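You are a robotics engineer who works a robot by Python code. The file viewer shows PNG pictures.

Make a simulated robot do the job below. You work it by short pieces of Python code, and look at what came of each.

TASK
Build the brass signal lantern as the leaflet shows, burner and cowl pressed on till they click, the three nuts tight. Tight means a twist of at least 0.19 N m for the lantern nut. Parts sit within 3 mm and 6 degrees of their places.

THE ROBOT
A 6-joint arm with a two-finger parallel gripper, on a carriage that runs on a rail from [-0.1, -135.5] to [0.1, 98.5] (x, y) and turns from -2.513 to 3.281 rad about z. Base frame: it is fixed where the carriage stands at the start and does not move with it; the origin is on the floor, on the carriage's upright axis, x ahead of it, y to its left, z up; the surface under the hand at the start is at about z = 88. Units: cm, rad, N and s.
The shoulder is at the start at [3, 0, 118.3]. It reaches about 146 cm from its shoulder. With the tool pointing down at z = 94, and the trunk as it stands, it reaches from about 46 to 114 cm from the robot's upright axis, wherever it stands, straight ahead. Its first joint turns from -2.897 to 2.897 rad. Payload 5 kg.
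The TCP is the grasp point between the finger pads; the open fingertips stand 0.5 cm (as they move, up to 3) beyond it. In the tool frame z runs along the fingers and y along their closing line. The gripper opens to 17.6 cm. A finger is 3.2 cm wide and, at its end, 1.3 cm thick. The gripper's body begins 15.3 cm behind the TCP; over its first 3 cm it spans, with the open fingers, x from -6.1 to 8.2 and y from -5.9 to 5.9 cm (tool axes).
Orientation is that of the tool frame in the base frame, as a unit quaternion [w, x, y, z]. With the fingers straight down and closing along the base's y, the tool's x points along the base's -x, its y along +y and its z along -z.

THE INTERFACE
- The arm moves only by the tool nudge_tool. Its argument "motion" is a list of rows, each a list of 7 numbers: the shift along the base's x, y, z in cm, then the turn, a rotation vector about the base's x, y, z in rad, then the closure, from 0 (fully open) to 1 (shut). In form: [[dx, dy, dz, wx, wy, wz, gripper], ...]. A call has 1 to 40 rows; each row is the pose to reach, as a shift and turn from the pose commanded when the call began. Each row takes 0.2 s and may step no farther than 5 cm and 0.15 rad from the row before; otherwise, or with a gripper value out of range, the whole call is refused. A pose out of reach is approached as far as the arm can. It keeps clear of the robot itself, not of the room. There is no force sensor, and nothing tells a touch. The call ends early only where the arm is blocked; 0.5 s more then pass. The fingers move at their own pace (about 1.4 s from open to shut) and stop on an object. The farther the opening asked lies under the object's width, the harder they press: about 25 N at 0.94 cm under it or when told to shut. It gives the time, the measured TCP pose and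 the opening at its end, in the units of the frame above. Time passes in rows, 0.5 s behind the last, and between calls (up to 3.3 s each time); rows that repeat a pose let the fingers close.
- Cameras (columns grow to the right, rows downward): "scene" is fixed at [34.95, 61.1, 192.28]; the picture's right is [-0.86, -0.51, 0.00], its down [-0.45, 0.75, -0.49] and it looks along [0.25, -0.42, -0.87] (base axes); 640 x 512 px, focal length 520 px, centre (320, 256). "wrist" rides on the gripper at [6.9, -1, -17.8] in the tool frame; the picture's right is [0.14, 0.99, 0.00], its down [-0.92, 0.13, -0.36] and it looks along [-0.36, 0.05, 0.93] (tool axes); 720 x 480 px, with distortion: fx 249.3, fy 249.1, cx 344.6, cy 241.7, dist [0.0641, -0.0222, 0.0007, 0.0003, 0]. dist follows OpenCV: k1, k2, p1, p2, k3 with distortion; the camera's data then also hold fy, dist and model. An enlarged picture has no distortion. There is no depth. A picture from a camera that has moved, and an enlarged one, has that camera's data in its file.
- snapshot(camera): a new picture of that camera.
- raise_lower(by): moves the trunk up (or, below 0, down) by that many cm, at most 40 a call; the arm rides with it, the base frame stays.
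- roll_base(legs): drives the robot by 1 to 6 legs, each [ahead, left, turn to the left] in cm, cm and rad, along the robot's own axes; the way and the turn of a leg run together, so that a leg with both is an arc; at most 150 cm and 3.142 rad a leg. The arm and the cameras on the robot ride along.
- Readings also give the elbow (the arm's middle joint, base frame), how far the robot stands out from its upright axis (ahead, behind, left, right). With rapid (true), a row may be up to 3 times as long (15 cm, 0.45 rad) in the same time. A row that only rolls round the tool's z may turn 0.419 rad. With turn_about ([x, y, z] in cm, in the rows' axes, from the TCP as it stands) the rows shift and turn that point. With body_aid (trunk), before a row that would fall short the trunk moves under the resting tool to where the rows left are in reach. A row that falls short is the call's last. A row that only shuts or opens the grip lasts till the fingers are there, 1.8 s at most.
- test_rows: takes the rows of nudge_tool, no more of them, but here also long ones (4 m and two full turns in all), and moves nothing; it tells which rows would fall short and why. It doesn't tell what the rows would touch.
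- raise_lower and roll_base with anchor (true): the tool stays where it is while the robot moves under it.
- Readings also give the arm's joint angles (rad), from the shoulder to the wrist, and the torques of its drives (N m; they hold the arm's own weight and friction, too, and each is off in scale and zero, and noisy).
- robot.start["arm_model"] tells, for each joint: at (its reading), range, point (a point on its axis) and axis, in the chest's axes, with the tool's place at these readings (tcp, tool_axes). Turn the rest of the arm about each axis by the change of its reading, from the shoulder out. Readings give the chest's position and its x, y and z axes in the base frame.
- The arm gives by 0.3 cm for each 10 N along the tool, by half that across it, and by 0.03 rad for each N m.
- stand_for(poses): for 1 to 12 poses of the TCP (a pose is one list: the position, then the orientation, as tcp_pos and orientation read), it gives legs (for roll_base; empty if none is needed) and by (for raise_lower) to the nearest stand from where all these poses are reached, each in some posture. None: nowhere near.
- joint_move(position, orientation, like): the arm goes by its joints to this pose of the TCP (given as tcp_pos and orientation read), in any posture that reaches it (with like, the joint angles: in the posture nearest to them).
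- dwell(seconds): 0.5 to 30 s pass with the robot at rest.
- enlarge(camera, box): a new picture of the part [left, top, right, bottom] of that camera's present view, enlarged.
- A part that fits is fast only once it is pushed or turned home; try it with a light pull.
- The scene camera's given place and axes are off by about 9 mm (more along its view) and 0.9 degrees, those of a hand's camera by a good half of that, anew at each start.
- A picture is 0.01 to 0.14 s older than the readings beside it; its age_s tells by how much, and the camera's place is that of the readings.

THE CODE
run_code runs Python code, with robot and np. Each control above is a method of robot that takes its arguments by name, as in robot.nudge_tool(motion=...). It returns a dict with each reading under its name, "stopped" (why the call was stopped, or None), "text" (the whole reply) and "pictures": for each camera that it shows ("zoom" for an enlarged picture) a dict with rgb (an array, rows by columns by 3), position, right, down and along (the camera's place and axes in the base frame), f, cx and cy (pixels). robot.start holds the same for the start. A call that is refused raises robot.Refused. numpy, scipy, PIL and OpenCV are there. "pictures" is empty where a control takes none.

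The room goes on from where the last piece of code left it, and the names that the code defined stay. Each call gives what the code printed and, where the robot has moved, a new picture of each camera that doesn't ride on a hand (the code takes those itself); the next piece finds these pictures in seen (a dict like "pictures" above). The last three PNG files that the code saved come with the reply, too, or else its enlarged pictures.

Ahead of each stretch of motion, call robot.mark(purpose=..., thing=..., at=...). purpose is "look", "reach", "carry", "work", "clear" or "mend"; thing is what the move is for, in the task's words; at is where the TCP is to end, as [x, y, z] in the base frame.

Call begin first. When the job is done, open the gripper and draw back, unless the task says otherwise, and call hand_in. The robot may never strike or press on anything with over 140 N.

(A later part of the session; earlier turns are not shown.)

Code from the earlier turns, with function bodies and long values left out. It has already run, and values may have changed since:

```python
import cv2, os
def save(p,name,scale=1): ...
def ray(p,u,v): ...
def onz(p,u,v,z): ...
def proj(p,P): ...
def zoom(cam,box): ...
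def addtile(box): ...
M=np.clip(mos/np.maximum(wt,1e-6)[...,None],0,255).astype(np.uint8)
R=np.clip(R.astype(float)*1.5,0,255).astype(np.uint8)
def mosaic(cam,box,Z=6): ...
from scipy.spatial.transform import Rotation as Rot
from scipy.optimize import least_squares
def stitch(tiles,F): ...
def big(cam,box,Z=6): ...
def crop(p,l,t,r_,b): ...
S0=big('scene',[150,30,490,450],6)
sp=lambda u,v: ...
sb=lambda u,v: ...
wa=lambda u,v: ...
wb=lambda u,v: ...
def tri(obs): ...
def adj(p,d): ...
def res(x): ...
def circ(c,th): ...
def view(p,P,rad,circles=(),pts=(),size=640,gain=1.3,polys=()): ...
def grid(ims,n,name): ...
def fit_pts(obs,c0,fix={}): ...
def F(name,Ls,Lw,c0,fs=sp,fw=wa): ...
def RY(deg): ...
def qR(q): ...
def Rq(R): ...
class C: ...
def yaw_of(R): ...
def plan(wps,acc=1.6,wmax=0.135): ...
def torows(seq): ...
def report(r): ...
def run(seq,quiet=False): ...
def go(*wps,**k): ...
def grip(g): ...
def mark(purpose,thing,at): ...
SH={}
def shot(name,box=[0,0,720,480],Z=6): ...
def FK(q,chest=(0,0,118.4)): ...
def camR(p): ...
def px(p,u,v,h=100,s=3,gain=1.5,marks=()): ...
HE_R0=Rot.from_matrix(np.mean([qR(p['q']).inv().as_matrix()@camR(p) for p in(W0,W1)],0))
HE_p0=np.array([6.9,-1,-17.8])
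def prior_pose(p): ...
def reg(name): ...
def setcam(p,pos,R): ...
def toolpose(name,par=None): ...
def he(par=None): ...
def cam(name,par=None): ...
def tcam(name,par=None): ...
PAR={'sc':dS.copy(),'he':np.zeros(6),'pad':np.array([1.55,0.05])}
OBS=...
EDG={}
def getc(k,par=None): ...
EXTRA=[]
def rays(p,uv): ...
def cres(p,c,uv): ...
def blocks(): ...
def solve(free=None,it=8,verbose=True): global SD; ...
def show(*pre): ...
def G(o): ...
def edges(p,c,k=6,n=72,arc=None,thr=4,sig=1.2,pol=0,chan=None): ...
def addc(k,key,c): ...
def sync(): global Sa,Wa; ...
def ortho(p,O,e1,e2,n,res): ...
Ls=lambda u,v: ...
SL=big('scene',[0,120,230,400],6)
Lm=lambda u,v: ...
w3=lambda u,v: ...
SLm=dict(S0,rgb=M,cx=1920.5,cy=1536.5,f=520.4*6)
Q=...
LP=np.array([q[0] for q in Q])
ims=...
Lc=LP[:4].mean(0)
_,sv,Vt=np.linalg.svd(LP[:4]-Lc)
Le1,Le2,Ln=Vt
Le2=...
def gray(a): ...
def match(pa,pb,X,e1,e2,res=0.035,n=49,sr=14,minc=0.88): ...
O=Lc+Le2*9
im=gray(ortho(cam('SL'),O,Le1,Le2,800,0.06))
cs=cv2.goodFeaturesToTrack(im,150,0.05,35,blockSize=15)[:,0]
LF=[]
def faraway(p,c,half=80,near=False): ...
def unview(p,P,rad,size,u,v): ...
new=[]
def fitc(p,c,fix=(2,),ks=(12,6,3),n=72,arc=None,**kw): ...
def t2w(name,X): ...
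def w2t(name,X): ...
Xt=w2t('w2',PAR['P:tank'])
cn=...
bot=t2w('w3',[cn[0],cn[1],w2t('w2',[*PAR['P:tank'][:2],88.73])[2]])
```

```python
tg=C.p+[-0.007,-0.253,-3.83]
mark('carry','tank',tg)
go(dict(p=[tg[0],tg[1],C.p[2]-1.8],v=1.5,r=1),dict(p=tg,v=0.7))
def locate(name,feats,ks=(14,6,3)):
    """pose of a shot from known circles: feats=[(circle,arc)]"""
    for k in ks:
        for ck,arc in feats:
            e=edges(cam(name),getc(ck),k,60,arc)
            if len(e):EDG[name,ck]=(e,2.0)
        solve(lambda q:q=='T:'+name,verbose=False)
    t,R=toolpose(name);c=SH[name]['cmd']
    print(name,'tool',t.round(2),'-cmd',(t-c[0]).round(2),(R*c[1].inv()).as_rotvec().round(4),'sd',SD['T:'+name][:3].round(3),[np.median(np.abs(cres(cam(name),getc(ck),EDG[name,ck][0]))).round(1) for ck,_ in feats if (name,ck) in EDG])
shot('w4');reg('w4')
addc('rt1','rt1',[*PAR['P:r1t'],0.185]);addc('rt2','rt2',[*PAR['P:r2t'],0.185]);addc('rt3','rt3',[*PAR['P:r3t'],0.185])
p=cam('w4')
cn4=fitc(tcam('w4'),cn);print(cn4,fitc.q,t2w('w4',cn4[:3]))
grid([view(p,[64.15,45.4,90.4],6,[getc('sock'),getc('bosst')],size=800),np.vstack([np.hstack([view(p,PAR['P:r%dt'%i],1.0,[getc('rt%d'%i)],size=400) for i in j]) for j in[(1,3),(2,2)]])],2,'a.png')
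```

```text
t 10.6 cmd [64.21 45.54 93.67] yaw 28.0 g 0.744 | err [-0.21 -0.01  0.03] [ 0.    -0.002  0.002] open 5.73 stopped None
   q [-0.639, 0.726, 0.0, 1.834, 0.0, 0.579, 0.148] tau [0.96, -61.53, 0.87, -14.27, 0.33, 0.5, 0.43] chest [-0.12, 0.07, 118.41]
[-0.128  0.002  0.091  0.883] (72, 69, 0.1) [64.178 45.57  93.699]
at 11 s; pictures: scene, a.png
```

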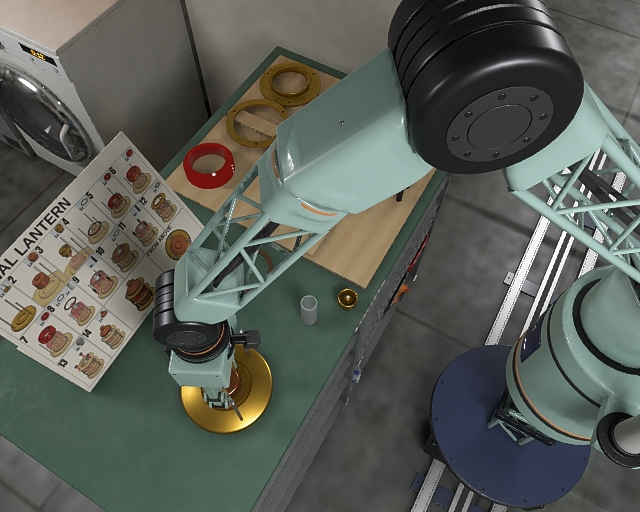

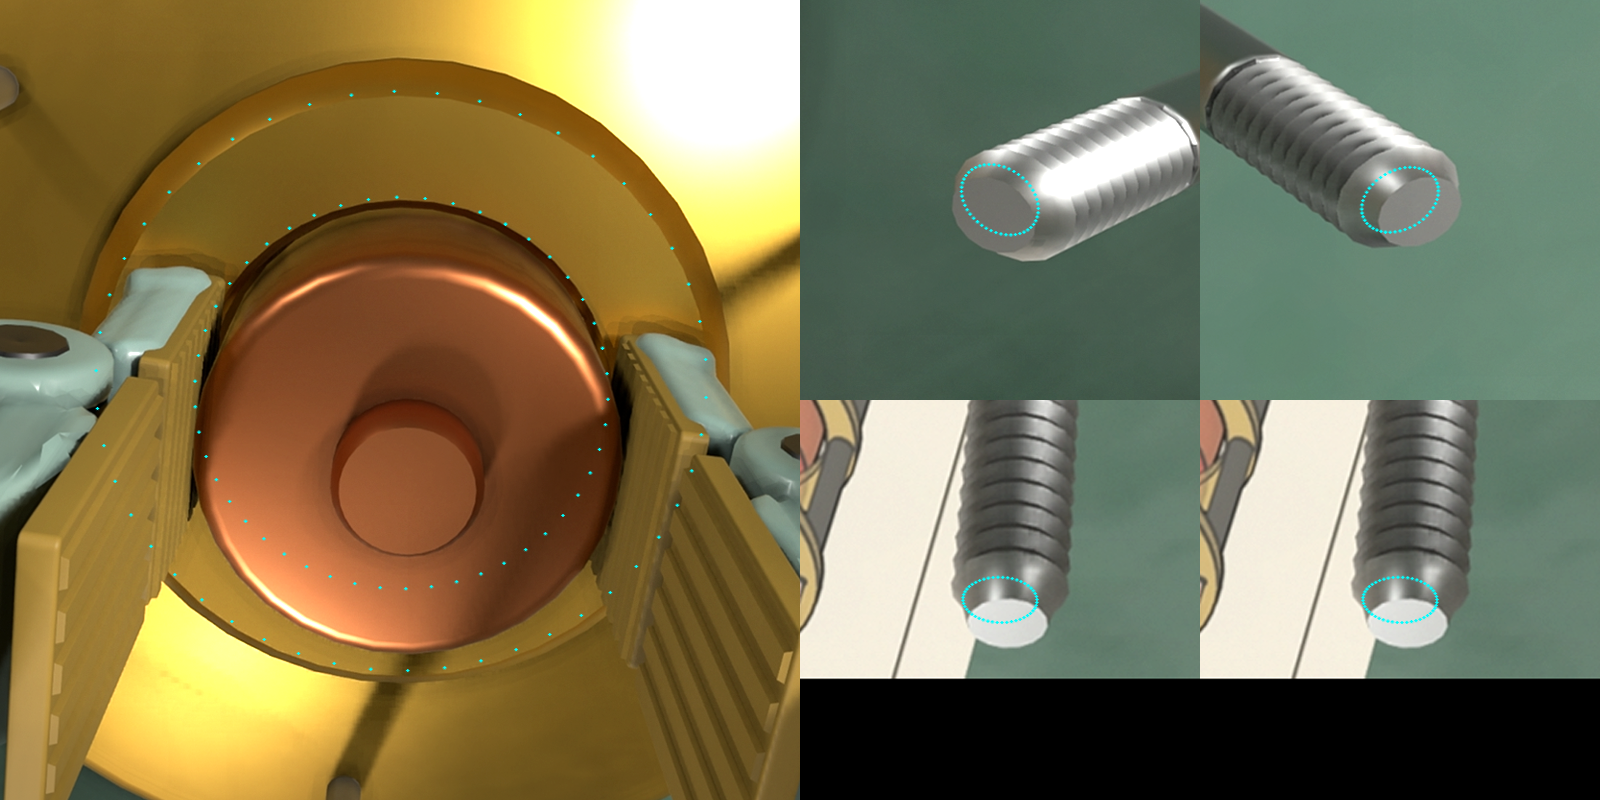

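```python
def findc(p,c,rng=0.3,n=32):
    """search a known horizontal circle over xy; returns refined circle"""
    c=np.array(c,float);th=np.linspace(0,2*np.pi,n,endpoint=False)
    a=proj(p,circ(c,th));c0=proj(p,c[:3])[0];t=proj(p,circ(c,th+1e-3))-a;t/=np.linalg.norm(t,axis=1)[:,None];nr=np.stack([t[:,1],-t[:,0]],1)
    d=(c[:3]-p['position'])@p['along'];R_=int(rng*p['f']/d)+2
    lo=np.floor(a.min(0)-R_-6).astype(int);hi=np.ceil(a.max(0)+R_+6).astype(int)
    H,W=p['rgb'].shape[:2]
    if lo.min()<0 or hi[0]>W or hi[1]>H:return None
    I=cv2.GaussianBlur(np.sqrt(p['rgb'][lo[1]:hi[1],lo[0]:hi[0]].astype(np.float32)),(0,0),1.2)
    gx=cv2.Sobel(I,-1,1,0);gy=cv2.Sobel(I,-1,0,1);sc=np.zeros((2*R_+1,2*R_+1))
    for (u,v),(nx,ny) in zip(a-lo-0.5,nr):
        u,v=int(round(u)),int(round(v));sl=np.s_[v-R_:v+R_+1,u-R_:u+R_+1]
        gn=np.linalg.norm(gx[sl]*nx+gy[sl]*ny,axis=2);gt=np.linalg.norm(-gx[sl]*ny+gy[sl]*nx,axis=2)
        sc+=np.sqrt(np.minimum(np.maximum(gn-gt,0),4))
    j,i=np.unravel_index(sc.argmax(),sc.shape);findc.score=sc.max()/n
    c[:2]=onz(p,*(c0+[i-R_,j-R_]),c[2])[:2]
    return fitc(p,c,fix=(2,3),ks=(3,2),n=n)
def tips(name,ids=(1,2,3),rng=0.3):
    OBS[:]=[o for o in OBS if not(o[0]==name and o[1] in('r1t','r2t','r3t'))]
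    p=cam(name)
    for i in ids:
        c=findc(p,[*PAR['P:r%dt'%i],0.2],rng)
        if c is not None:
            print(' tip',i,(c[:2]-PAR['P:r%dt'%i][:2]).round(3),round(findc.score,2),fitc.q)
            if fitc.q[1]>=18:OBS.append((name,'r%dt'%i,proj(p,c[:3])[0],0.7))
tips('w4');tips('w3')
locate('w4',[('sock',[(150,265)]),('bosst',[(150,265)])],ks=(6,3))
solve();show('he','T:','P:r1t','P:r2t','P:r3t','C:base');print(t2w('w4',cn4[:3]))
w=PAR['P:wick'];ch=PAR['P:chim'];print(w,ch)
sync()
F('burner top',[(1068,1550),(1187,1550),(1128,1493),(1128,1603)],[(392,270),(535,250),(475,187),(450,334)],[52,17,92.4,2],sp,wb)
cs=[[w[0],w[1],91.15,2.1],[w[0],w[1],89.3,2.1],[w[0],w[1],88.0,1.6]]
grid([view(cam(s),[w[0],w[1],90],3.2,cs,gain=1.6) for s in['w2','w0','S0']]+[view(cam(s),[ch[0],ch[1],92],6,[[*ch,1.68],[*ch[:2],88,1.68]]) for s in['w3','w0','S0']],3,'a.png')
```

```text
tip 1 [0.097 0.006] 1.49 (30, 29, 0.12)
 tip 2 [0.136 0.138] 1.74 (31, 29, 0.06)
 tip 3 [-0.015  0.137] 1.57 (32, 31, 0.2)
 tip 1 [ 0.034 -0.018] 1.32 (28, 25, 0.45)
 tip 2 [ 0.02  -0.004] 1.91 (32, 32, 0.21)
 tip 3 [-0.004  0.022] 1.84 (32, 32, 0.32)
w4 tool [64.05 45.46 93.71] -cmd [-0.16 -0.07  0.04] [ 0.002 -0.001 -0.   ] sd [0.004 0.004 0.004] [np.float64(0.5), np.float64(1.4)]
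cost 203.1 n 271
he [-0.039  0.038  0.8   -0.003  0.008 -0.005] [0.04  0.022 0.12  0.001 0.001 0.001]
T:w0 [ 0.047 -0.045 -0.007  0.    -0.     0.   ] [0.039 0.04  0.039 0.001 0.001 0.001]
T:w1 [-0.057 -0.034  0.023  0.     0.     0.   ] [0.033 0.036 0.034 0.001 0.001 0.001]
P:r1t [ 63.918  38.07  103.422] [0.049 0.044 0.126]
P:r2t [ 70.684  48.954 103.421] [0.057 0.055 0.126]
T:w2 [ 0.017  0.075 -0.023 -0.     0.001  0.001] [0.033 0.036 0.034 0.001 0.001 0.001]
T:w3 [ 0.002  0.033  0.064 -0.001 -0.001 -0.   ] [0.038 0.04  0.034 0.001 0.001 0.001]
P:r3t [ 57.874  49.35  103.425] [0.052 0.054 0.126]
C:base [64.159 45.451] [0.052 0.05 ]
T:w4 [-0.009 -0.032 -0.05   0.     0.001 -0.001] [0.038 0.041 0.034 0.001 0.001 0.001]
[64.168 45.538 93.65 ]
[52.275 17.493 91.461] [57.624 24.51  95.925]
burner top [52.27 17.52 91.16  2.1 ] 0.03
at 11 s; pictures: a.png
```

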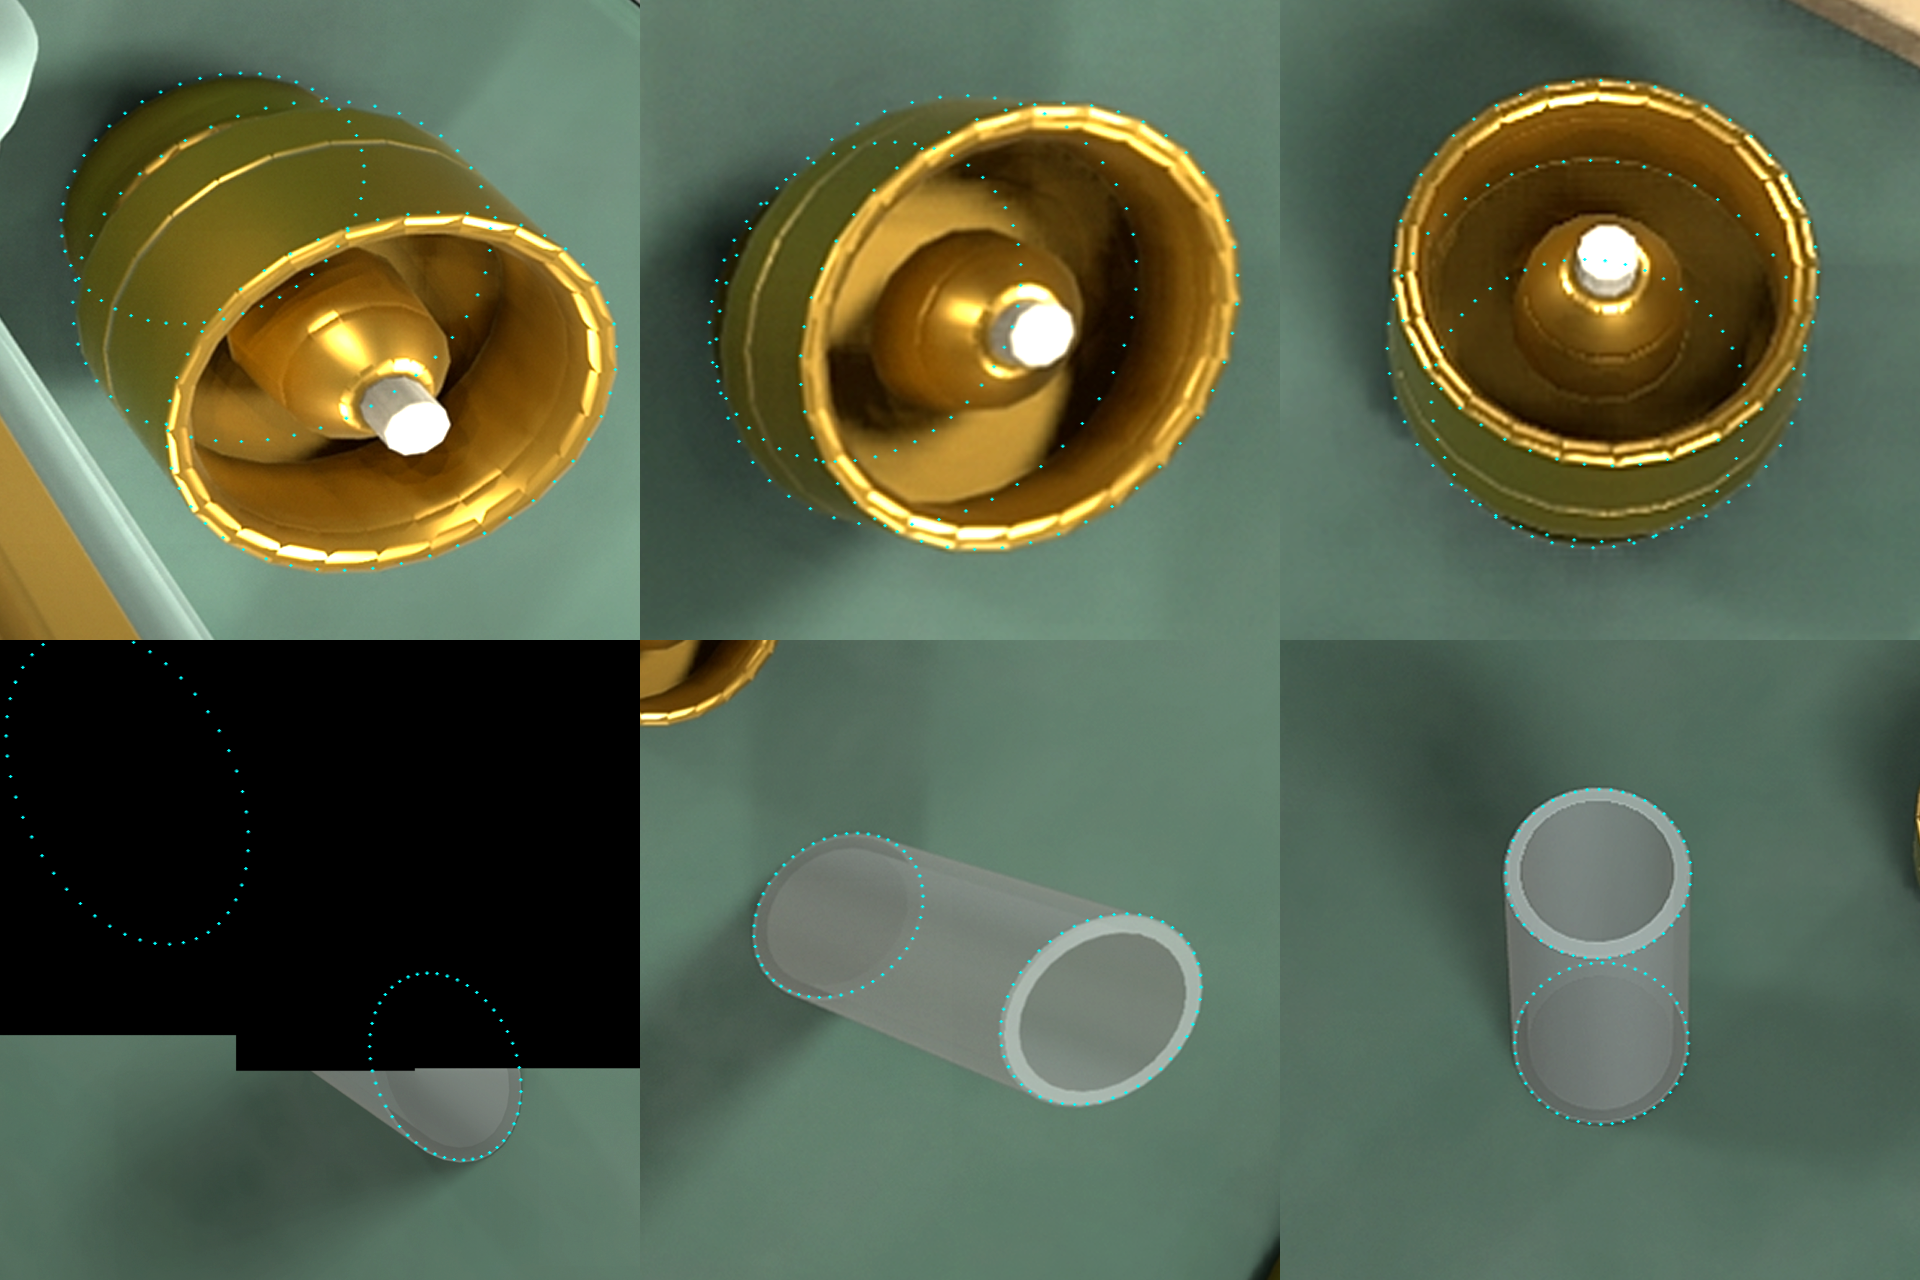

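```python
mark('clear','tank',C.p)
grip(G(7.2))
shot('w5');reg('w5');tips('w5');locate('w5',[('sock',[(150,265)]),('bosst',[(150,265)])],ks=(6,3))
c=fitc(cam('w5'),[64.16,45.5,93.68,0.883],fix=(3,));print(c,fitc.q)
c=fitc(cam('w5'),[64.16,45.5,93.68,0.883],fix=(2,));print(c,fitc.q)
print(fitc(tcam('w5'),cn4,fix=(3,)),fitc(tcam('w4'),cn4,fix=(3,)))
grid([view(cam('w5'),[64.15,45.4,92],5,[getc('sock'),c],size=800)],1,'a.png')
```

```text
t 11.4 cmd [64.21 45.54 93.67] yaw 28.0 g 0.591 | err [-0.21 -0.23 -0.06] [0.    0.    0.002] open 7.15 stopped None
   q [-0.639, 0.728, 0.0, 1.834, 0.002, 0.579, 0.148] tau [0.97, -65.05, 0.8, -14.87, 0.26, 0.33, 0.4] chest [-0.11, 0.08, 118.4]
 tip 1 [-0.047 -0.093] 1.46 (30, 30, 0.45)
 tip 2 [-0.062 -0.1  ] 1.78 (25, 25, 0.22)
 tip 3 [-0.051 -0.092] 1.47 (32, 32, 0.52)
w5 tool [64.05 45.43 93.65] -cmd [-0.17 -0.11 -0.02] [-0.002  0.001  0.001] sd [0.004 0.008 0.006] [np.float64(1.7), np.float64(0.7)]
[64.163 45.496 93.667  0.883] (72, 69, 0.08)
[64.159 45.493 93.68   0.882] (72, 69, 0.08)
[-0.132  0.003 -0.02   0.883] [-0.128  0.002  0.093  0.883]
at 11 s; pictures: scene, a.png
```

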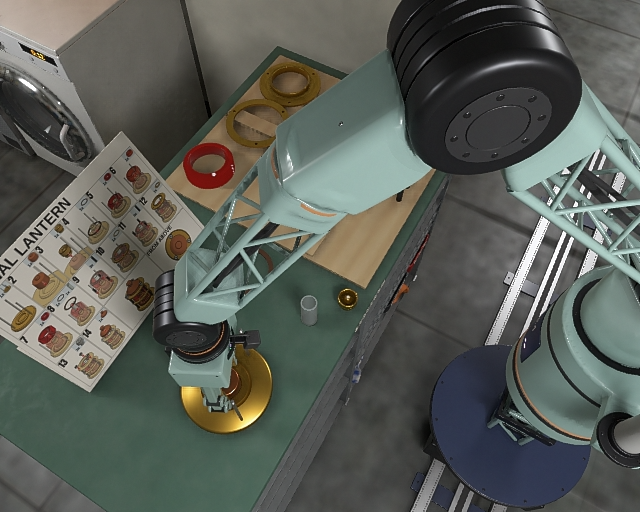

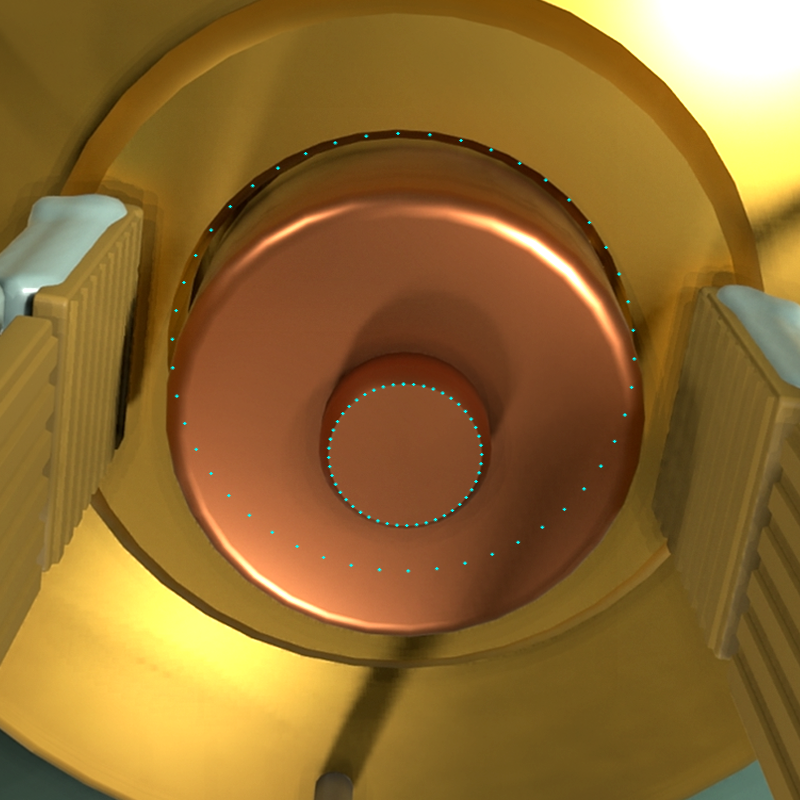

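```python
TANK=np.array([64.16,45.495,93.68])
tg=np.array([52.32,17.63,92.6])
mark('reach','burner',tg)
go(dict(p=[64.21,45.54,110],r=3),dict(p=[tg[0],tg[1],106],r=6,g=G(6.0)),dict(p=tg,v=3))
shot('w6');reg('w6')
addc('wick','wick',[*PAR['P:wick'],0.28]);addc('brim','wick',[*PAR['P:wick'][:2],91.13,2.1])
p=cam('w6');c=findc(p,getc('wick'));print(c,fitc.q,PAR['P:wick'],toolpose('w6')[0])
print(w2t('w6',c[:3]))
grid([view(p,c[:3],5,[c,[*c[:2],91.13,2.1]],size=800)],1,'a.png')
```

```text
t 15.5 cmd [52.32 17.63 92.6 ] yaw 28.0 g 0.659 | err [ 0.1  -0.05 -0.19] [-0.001  0.004  0.002] open 6.03 stopped None
   q [-0.342, 0.56, 0.0, 2.374, 0.003, 0.211, -0.154] tau [1.14, -49.8, 1.72, -7.28, 0.24, 0.34, 0.6] chest [-0.11, 0.08, 118.4]
[52.315 17.513 91.461  0.28 ] (31, 25, 0.55) [52.275 17.493 91.461] [52.306 17.581 92.513]
[ 0.019 -0.066  1.052]
at 15 s; pictures: scene, a.png
```

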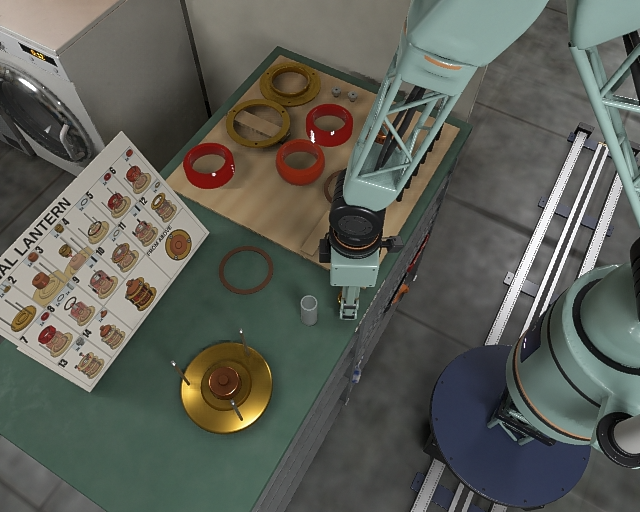

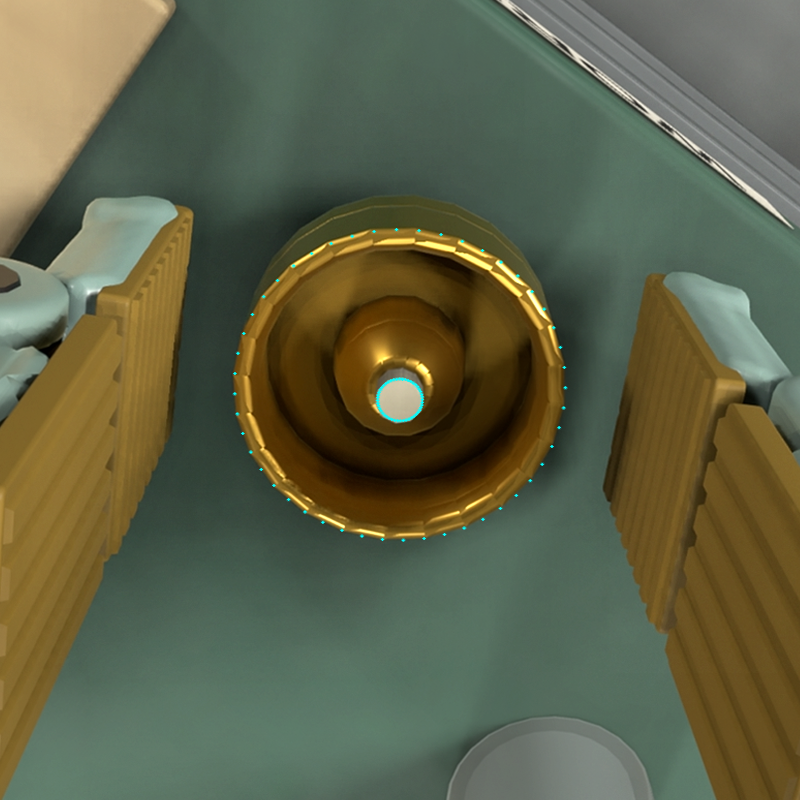

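```python
grip(1.0)
tg=np.array([64.33,45.63,99.2])
mark('carry','burner',tg)
go(dict(p=[C.p[0],C.p[1],106],r=5),dict(p=[58,31,111.5],r=8),dict(p=[tg[0],tg[1],111.5],r=3.5),dict(p=tg,v=3.5))
shot('w7');reg('w7');tips('w7');locate('w7',[('bosst',[(150,265)])],ks=(6,3))
cw=findc(tcam('w7'),[0,0,1.05,0.28]);print(cw,fitc.q)
cr=fitc(tcam('w7'),[cw[0],cw[1],1.38,2.08],fix=(2,),ks=(5,3));print(cr,fitc.q)
print('bottom',t2w('w7',[cw[0],cw[1],4.5]),TANK)
grid([view(cam('w7'),[64.15,45.4,95],6,[getc('bosst'),[*TANK,0.88],[*TANK[:2],92.65,2.87]],size=800)],1,'a.png')
```

```text
t 16.5 cmd [52.32 17.63 92.6 ] yaw 28.0 g 1.000 | err [ 0.08 -0.05 -0.16] [-0.     0.002  0.002] open 4.19 stopped None
   q [-0.342, 0.56, 0.0, 2.374, 0.007, 0.209, -0.157] tau [0.23, -49.79, 0.99, -7.06, 0.37, 0.56, 0.48] chest [-0.11, 0.08, 118.4]
t 20.1 cmd [64.33 45.63 99.2 ] yaw 28.0 g 1.000 | err [0.07 0.05 0.02] [ 0.    -0.002  0.   ] open 4.19 stopped None
   q [-0.639, 0.667, 0.0, 1.805, -0.002, 0.67, 0.15] tau [0.99, -64.2, 2.39, -16.63, 0.39, 0.51, 0.42] chest [-0.1, 0.08, 118.4]
 tip 1 [-0.061 -0.018] 1.15 (26, 24, 0.34)
 tip 2 [-0.11  -0.091] 2.0 (32, 32, 0.23)
 tip 3 [-0.027 -0.091] 2.0 (32, 32, 0.43)
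w7 tool [64.39 45.7  99.31] -cmd [0.06 0.07 0.11] [-0.001 -0.     0.001] sd [0.004 0.004 0.007] [np.float64(0.4)]
[0.034 0.007 1.05  0.28 ] (31, 28, 0.82)
[ 0.051 -0.009  1.38   2.087] (71, 62, 0.56)
bottom [64.356 45.685 94.812] [64.16  45.495 93.68 ]
at 20 s; pictures: scene, a.png
```

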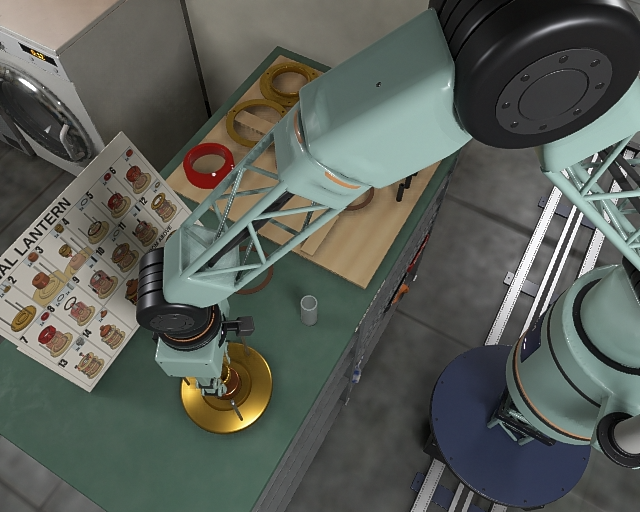

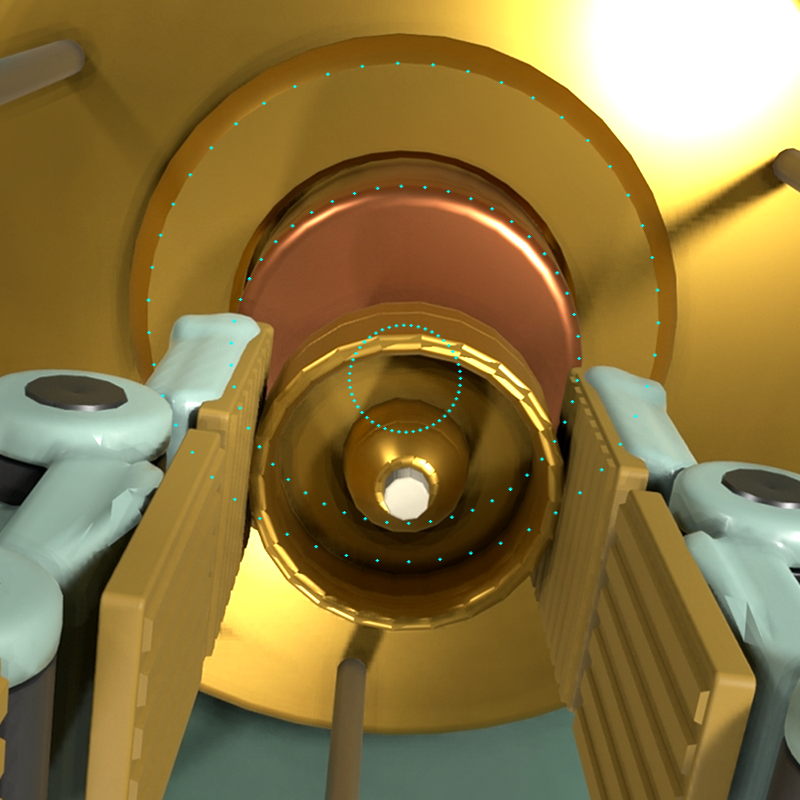

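```python
tg=C.p+[-0.2,-0.19,-1.5]
mark('carry','burner',tg)
go(dict(p=[tg[0],tg[1],C.p[2]-0.7],v=0.8,r=0.4),dict(p=tg,v=0.4))
WB=[130,100,600,480]
def chk(name,feats,ids=(1,2,3),box=[0,0,720,480]):
    shot(name,box);reg(name);tips(name,ids);locate(name,feats,ks=(8,4,3))
chk('w8',[('bosst',[(150,265)])])
def bur(n):
    cw=findc(tcam(n),[0,0,1.05,0.28]);cr=fitc(tcam(n),[cw[0],cw[1],1.38,2.087],fix=(3,),ks=(5,3));print(cw,cr,fitc.q,'bottom',t2w(n,[cr[0],cr[1],cr[2]+3.12]),TANK)
bur('w8')
```

```text
t 21.2 cmd [64.13 45.44 97.7 ] yaw 28.0 g 1.000 | err [-0.06 -0.08  0.  ] [ 0.    -0.002  0.   ] open 4.19 stopped None
   q [-0.639, 0.681, 0.0, 1.819, 0.0, 0.642, 0.148] tau [0.25, -64.58, 1.71, -15.25, 0.2, 0.47, 0.47] chest [-0.1, 0.09, 118.4]
 tip 1 [-0.101  0.041] 1.25 (28, 26, 0.55)
 tip 2 [-0.17  -0.048] 1.86 (32, 32, 0.38)
 tip 3 [-0.063 -0.036] 1.86 (32, 32, 0.61)
w8 tool [64.12 45.4  97.77] -cmd [-0.01 -0.04  0.07] [ 0.    -0.001  0.001] sd [0.004 0.004 0.006] [np.float64(0.4)]
[0.035 0.007 1.05  0.28 ] [ 0.054 -0.006  1.376  2.087] (71, 57, 0.65) bottom [64.075 45.37  93.279] [64.16  45.495 93.68 ]
at 21 s; pictures: scene, 690_zoom.png, 691_zoom.png, 692_zoom.png
```

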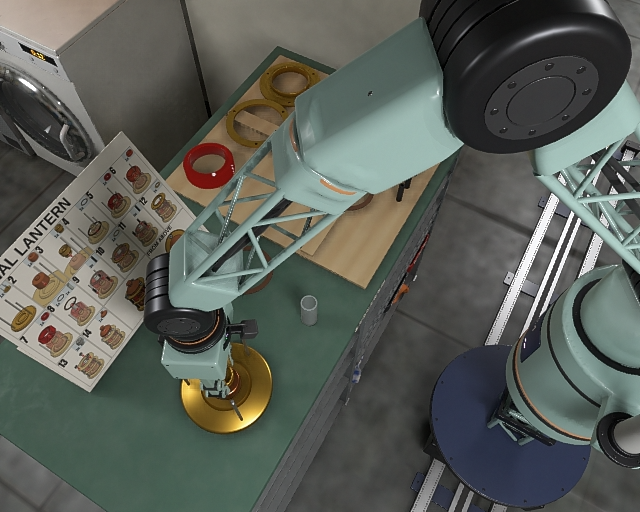

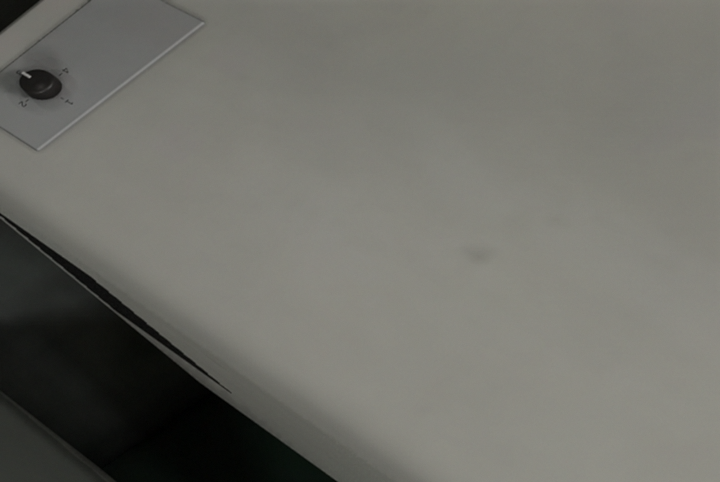

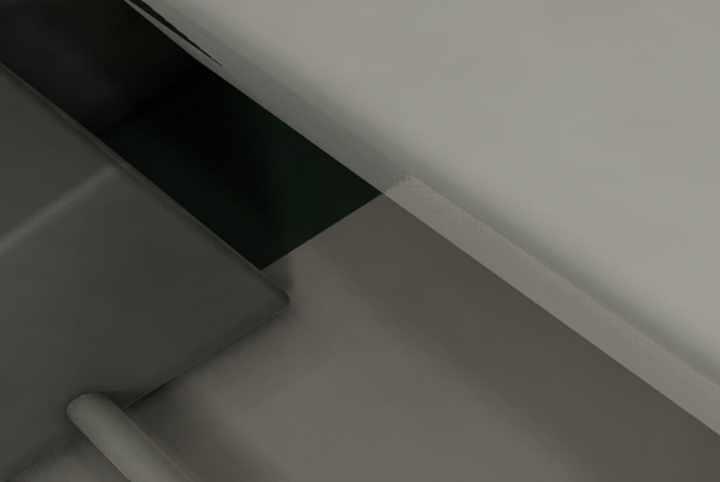

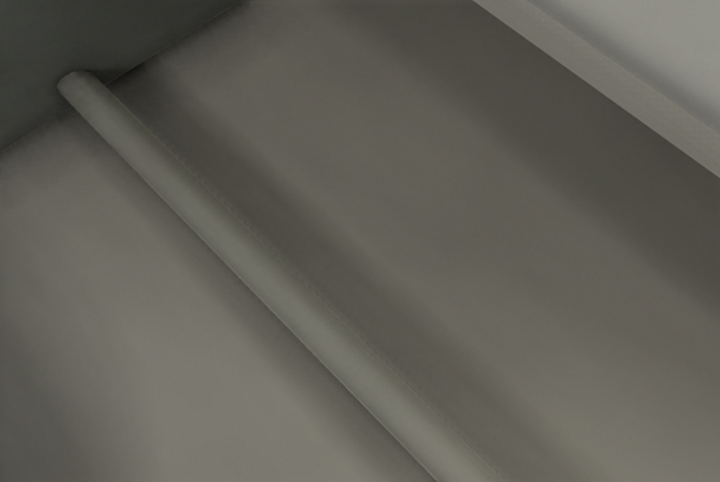

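```python
def tiny(): save(np.zeros((8,8,3),np.uint8),'z.png')
tg=C.p+[0.07,0.08,-1.4]
mark('work','burner',tg)
go(dict(p=tg,v=0.35))
chk('w9',[('bosst',[(150,265)])]);bur('w9')
grid([view(cam(s),[64.15,45.4,94],4.5,[],size=600) for s in('w8','w9')],2,'a.png')
```

```text
t 22.7 cmd [64.2  45.52 96.3 ] yaw 28.0 g 1.000 | err [-0.02 -0.1   0.98] [ 0.    -0.002  0.   ] open 4.19 stopped None
   q [-0.639, 0.688, 0.0, 1.819, -0.002, 0.634, 0.15] tau [-0.2, -47.94, 0.94, -9.66, 0.32, -0.17, 0.43] chest [-0.12, -0.08, 118.29]
 tip 1 [-0.024 -0.046] 1.3 (27, 25, 0.3)
 tip 2 [-0.017 -0.014] 1.62 (32, 31, 0.16)
 tip 3 [-0.05   0.005] 1.85 (32, 32, 0.33)
w9 tool [64.17 45.45 97.22] -cmd [-0.03 -0.07  0.92] [ 0.001 -0.002  0.001] sd [0.004 0.004 0.005] [np.float64(0.3)]
[-0.068  0.02   1.05   0.28 ] [0.006 0.025 1.204 2.087] (71, 50, 0.64) bottom [64.163 45.469 92.892] [64.16  45.495 93.68 ]
at 23 s; pictures: scene, a.png
```

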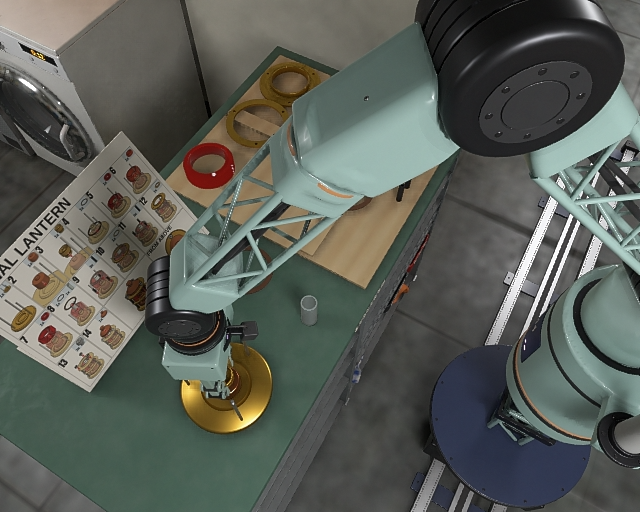

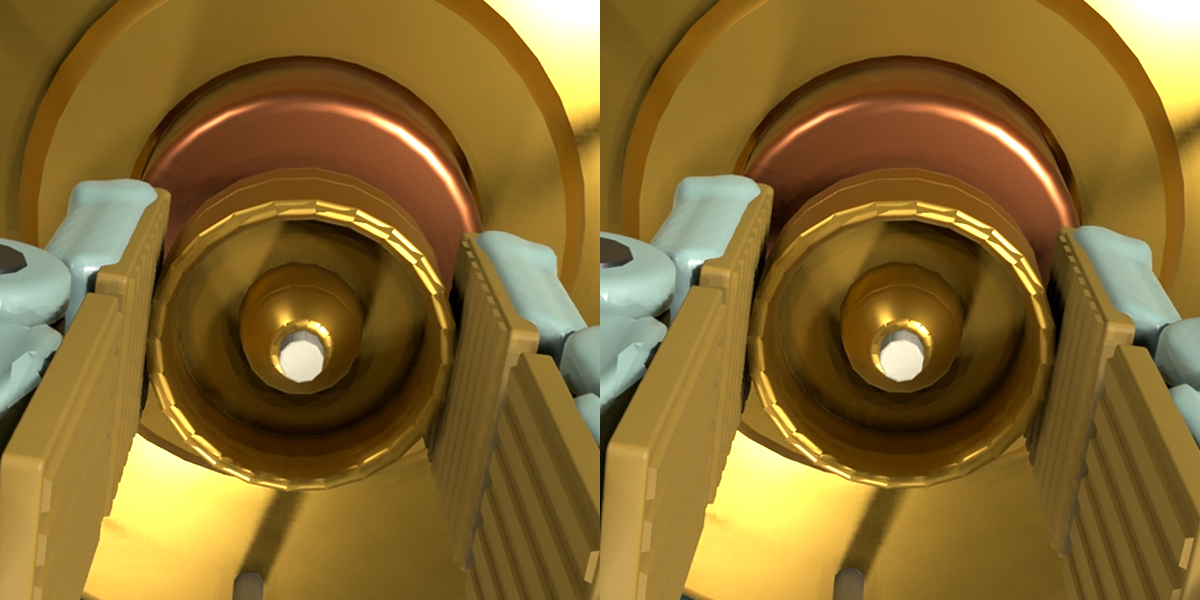

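```python
ims=[]
for s,ctr in(('w5',TANK),('w1',PAR['P:tank']),('S0',PAR['P:tank']),('w0',PAR['P:tank'])):
    p=cam(s);c=fitc(p,[*ctr,0.883],fix=(2,),ks=(8,3))
    for h in(0.8,1.0,1.2):
        b=fitc(p,[c[0],c[1],c[2]-h,1.0],fix=(0,1),ks=(4,3),arc=faraway(p,c,85,True));print(s,c,h,b,round(c[2]-b[2],3),fitc.q)
    ims.append(view(p,c[:3]-[0,0,0.4],1.6,[[*c[:2],c[2]-1,1.0]],size=450,gain=1.8))
grid(ims,4,'a.png')
save(R[730:1000,120:360],'b.png',3)
```

```text
w5 [64.159 45.493 93.68   0.882] 0.8 [64.159 45.493 92.9    1.003] 0.78 (33, 28, 0.27)
w5 [64.159 45.493 93.68   0.882] 1.0 [64.159 45.493 92.507  0.979] 1.173 (20, 14, 0.9)
w5 [64.159 45.493 93.68   0.882] 1.2 [64.159 45.493 92.482  0.974] 1.198 (18, 15, 0.85)
w1 [54.397  0.3   92.973  0.881] 0.8 [54.397  0.3   92.051  0.968] 0.921 (33, 27, 0.45)
w1 [54.397  0.3   92.973  0.881] 1.0 [54.397  0.3   92.051  0.968] 0.921 (33, 27, 0.46)
w1 [54.397  0.3   92.973  0.881] 1.2 [54.397  0.3   91.747  0.951] 1.226 (23, 15, 0.98)
S0 [54.377  0.309 92.973  0.919] 0.8 [54.377  0.309 92.309  1.011] 0.663 (32, 30, 0.46)
S0 [54.377  0.309 92.973  0.919] 1.0 [54.377  0.309 92.285  1.002] 0.688 (33, 32, 0.47)
S0 [54.377  0.309 92.973  0.919] 1.2 [54.377  0.309 91.503  0.857] 1.47 (19, 14, 0.65)
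w0 [54.374  0.293 92.973  0.883] 0.8 [54.374  0.293 92.287  0.998] 0.685 (32, 20, 0.58)
w0 [54.374  0.293 92.973  0.883] 1.0 [54.374  0.293 92.289  0.998] 0.684 (32, 21, 0.6)
w0 [54.374  0.293 92.973  0.883] 1.2 [54.374  0.293 92.199  0.994] 0.773 (33, 18, 0.46)
at 23 s; pictures: a.png, b.png
```

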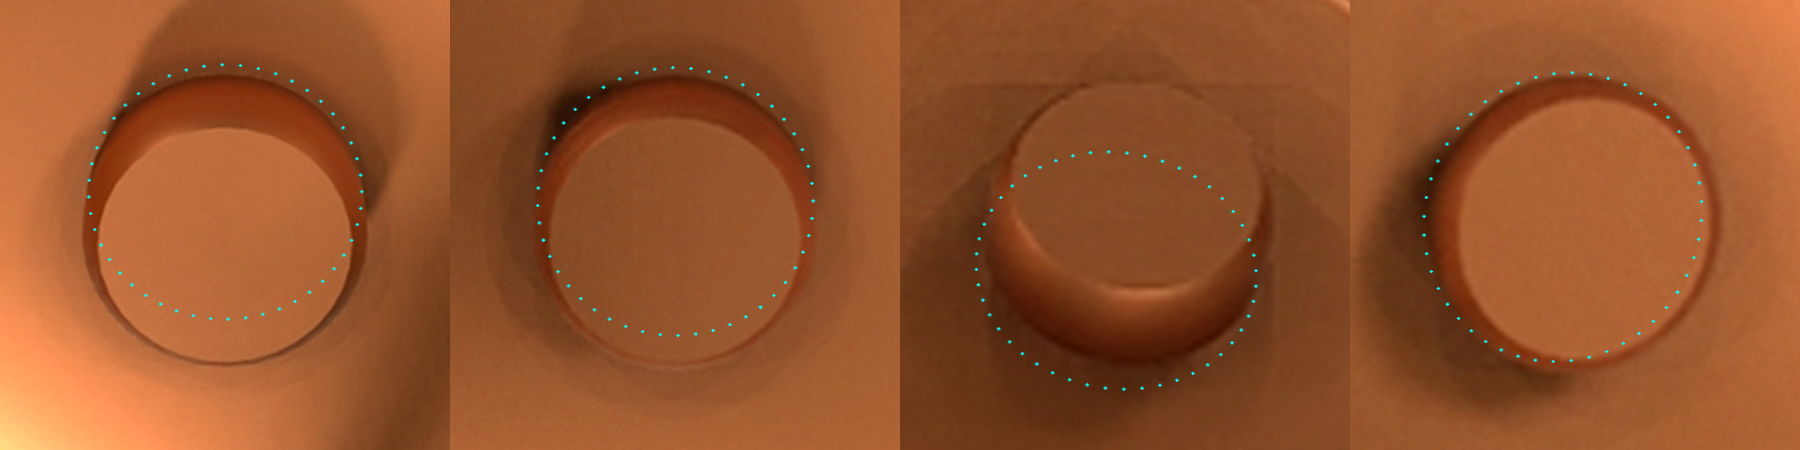

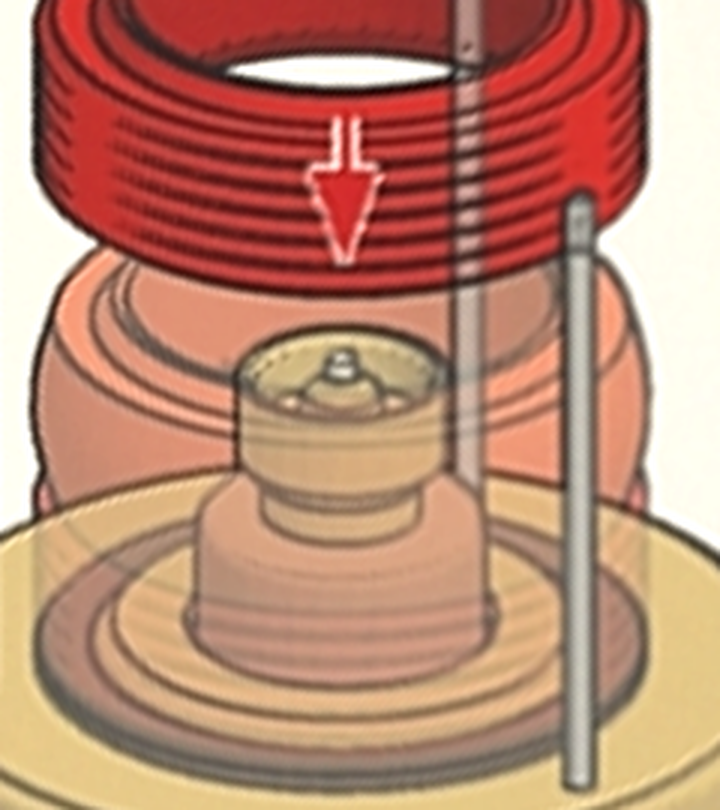

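```python
tg=np.array([C.p[0],C.p[1],97.75])
mark('work','burner',tg)
go(dict(p=tg,v=0.6))
chk('w10',[('bosst',[(150,265)])]);bur('w10')
grid([view(tcam(s),[0,0,3.5],4.5,[],size=600) for s in('w9','w10')],2,'a.png')
for s in('w8','w9','w10'):
    p=cam(s);b=fitc(p,[*TANK[:2],92.7,2.87],fix=(0,1,3),ks=(14,6,3),arc=[(170,245)]);print(s,b,fitc.q)
```

```text
t 23.8 cmd [64.2  45.52 97.75] yaw 28.0 g 1.000 | err [ 0.04 -0.16  0.13] [ 0.    -0.002  0.   ] open 4.19 stopped None
   q [-0.637, 0.681, 0.0, 1.817, -0.002, 0.644, 0.148] tau [1.31, -64.52, 0.99, -15.76, 0.32, 0.54, 0.49] chest [-0.07, -0.05, 118.28]
 tip 1 [ 0.058 -0.08 ] 1.24 (27, 25, 0.2)
 tip 2 [0.139 0.064] 1.89 (32, 32, 0.1)
 tip 3 [-0.024  0.07 ] 1.91 (32, 32, 0.1)
w10 tool [64.25 45.41 97.73] -cmd [ 0.05 -0.11 -0.02] [-0.    -0.001  0.001] sd [0.004 0.004 0.006] [np.float64(0.5)]
[-0.076  0.021  1.05   0.28 ] [-0.036 -0.001  1.287  2.087] (70, 39, 1.21) bottom [64.289 45.43  93.32 ] [64.16  45.495 93.68 ]
w8 [64.16  45.495 93.109  2.87 ] (15, 13, 0.44)
w9 [64.16  45.495 93.168  2.87 ] (13, 10, 0.77)
w10 [64.16  45.495 93.224  2.87 ] (12, 7, 1.48)
at 24 s; pictures: scene, a.png
```

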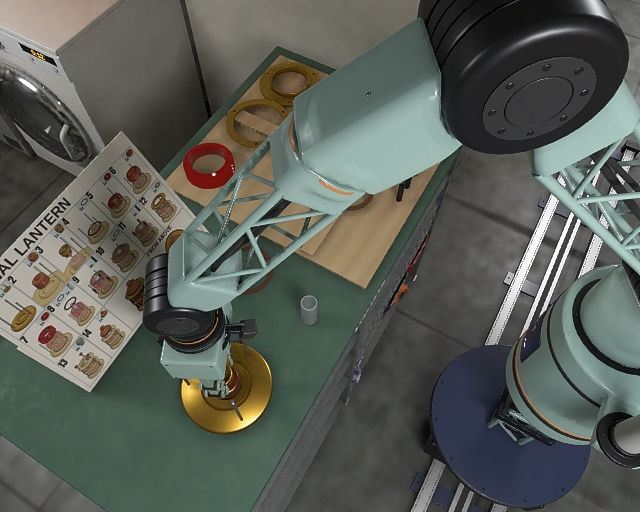

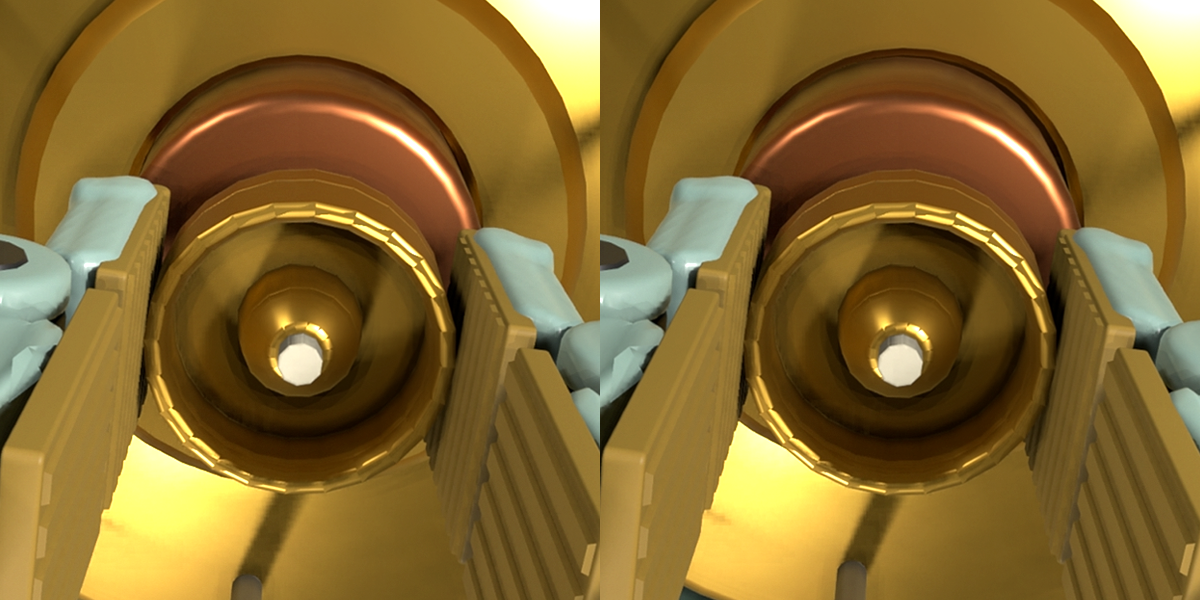

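```python
mark('work','burner',[C.p[0]-0.05,C.p[1]+0.04,97.15])
go(dict(p=[C.p[0]-0.05,C.p[1]+0.04,97.15],v=0.5))
mark('clear','burner',C.p)
grip(G(6.0))
CH0=np.array([-0.11,0.08,118.4])
_shot=shot
def shot(name,box=[0,0,720,480],Z=6):
    p=_shot(name,box,Z);p['chest']=np.array(C.last['chest position']);return p
def prior_pose(p):
    f,Rf=FK(p['j'],p.get('chest',CH0)-CH0+[0,0,118.4]);Rc=Rot.from_matrix(camR(p))*HE_R0.inv()
    pc=np.array(p.get('pos0',p['position']))-Rc.apply(HE_p0)
    return (f+p['tcp']+pc)/3,Rot.concatenate([Rf,Rc,qR(p['q'])]).mean()
chk('w11',[('bosst',[(150,265)])])
cw=fitc(cam('w11'),[*TANK[:2],96.0,2.087],fix=(3,),ks=(8,4,3));print('burner rim',cw,fitc.q,findc(cam('w11'),[*TANK[:2],96.35,0.28]))
def tipz(o):
    L,y0,zm=TIPM;return zm-L+np.sqrt(L*L-(o/2-y0)**2)
TIPM=[9.4,2.4,2.89]
ims=[]
for s in('w0','w1','w5','w7'):
    o=SH[s]['open'];z=tipz(o)
    for b in(-1,1):
        X=[1.587,b*(o/2+0.06),z];ims.append(view(tcam(s),X,0.6,size=300,pts=[X],gain=1.8))
grid(ims,4,'a.png')
```

```text
t 24.3 cmd [64.15 45.56 97.15] yaw 28.0 g 1.000 | err [ 0.04 -0.09 -0.04] [-0.001 -0.002  0.   ] open 4.19 stopped None
   q [-0.639, 0.688, 0.0, 1.819, -0.002, 0.637, 0.15] tau [0.9, -62.71, 1.67, -15.03, 0.33, 0.32, 0.7] chest [-0.07, -0.04, 118.28]
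t 25.1 cmd [64.15 45.56 97.15] yaw 28.0 g 0.659 | err [ 0.18 -0.06 -0.19] [ 0.    -0.002  0.   ] open 6.0 stopped None
   q [-0.639, 0.688, 0.0, 1.82, 0.0, 0.632, 0.148] tau [-0.14, -64.34, 2.02, -15.23, 0.24, 0.31, 0.46] chest [0.06, -0.05, 118.33]
 tip 1 [ 0.09  -0.043] 1.33 (29, 27, 0.46)
 tip 2 [ 0.089 -0.043] 1.57 (32, 32, 0.28)
 tip 3 [ 0.089 -0.032] 1.83 (30, 30, 0.35)
w11 tool [64.17 45.5  97.06] -cmd [ 0.02 -0.06 -0.09] [ 0.001 -0.001  0.001] sd [0.004 0.004 0.005] [np.float64(0.3)]
burner rim [64.136 45.506 96.04   2.087] (72, 59, 0.67) [64.16  45.512 96.35   0.28 ]
at 25 s; pictures: scene, a.png
```

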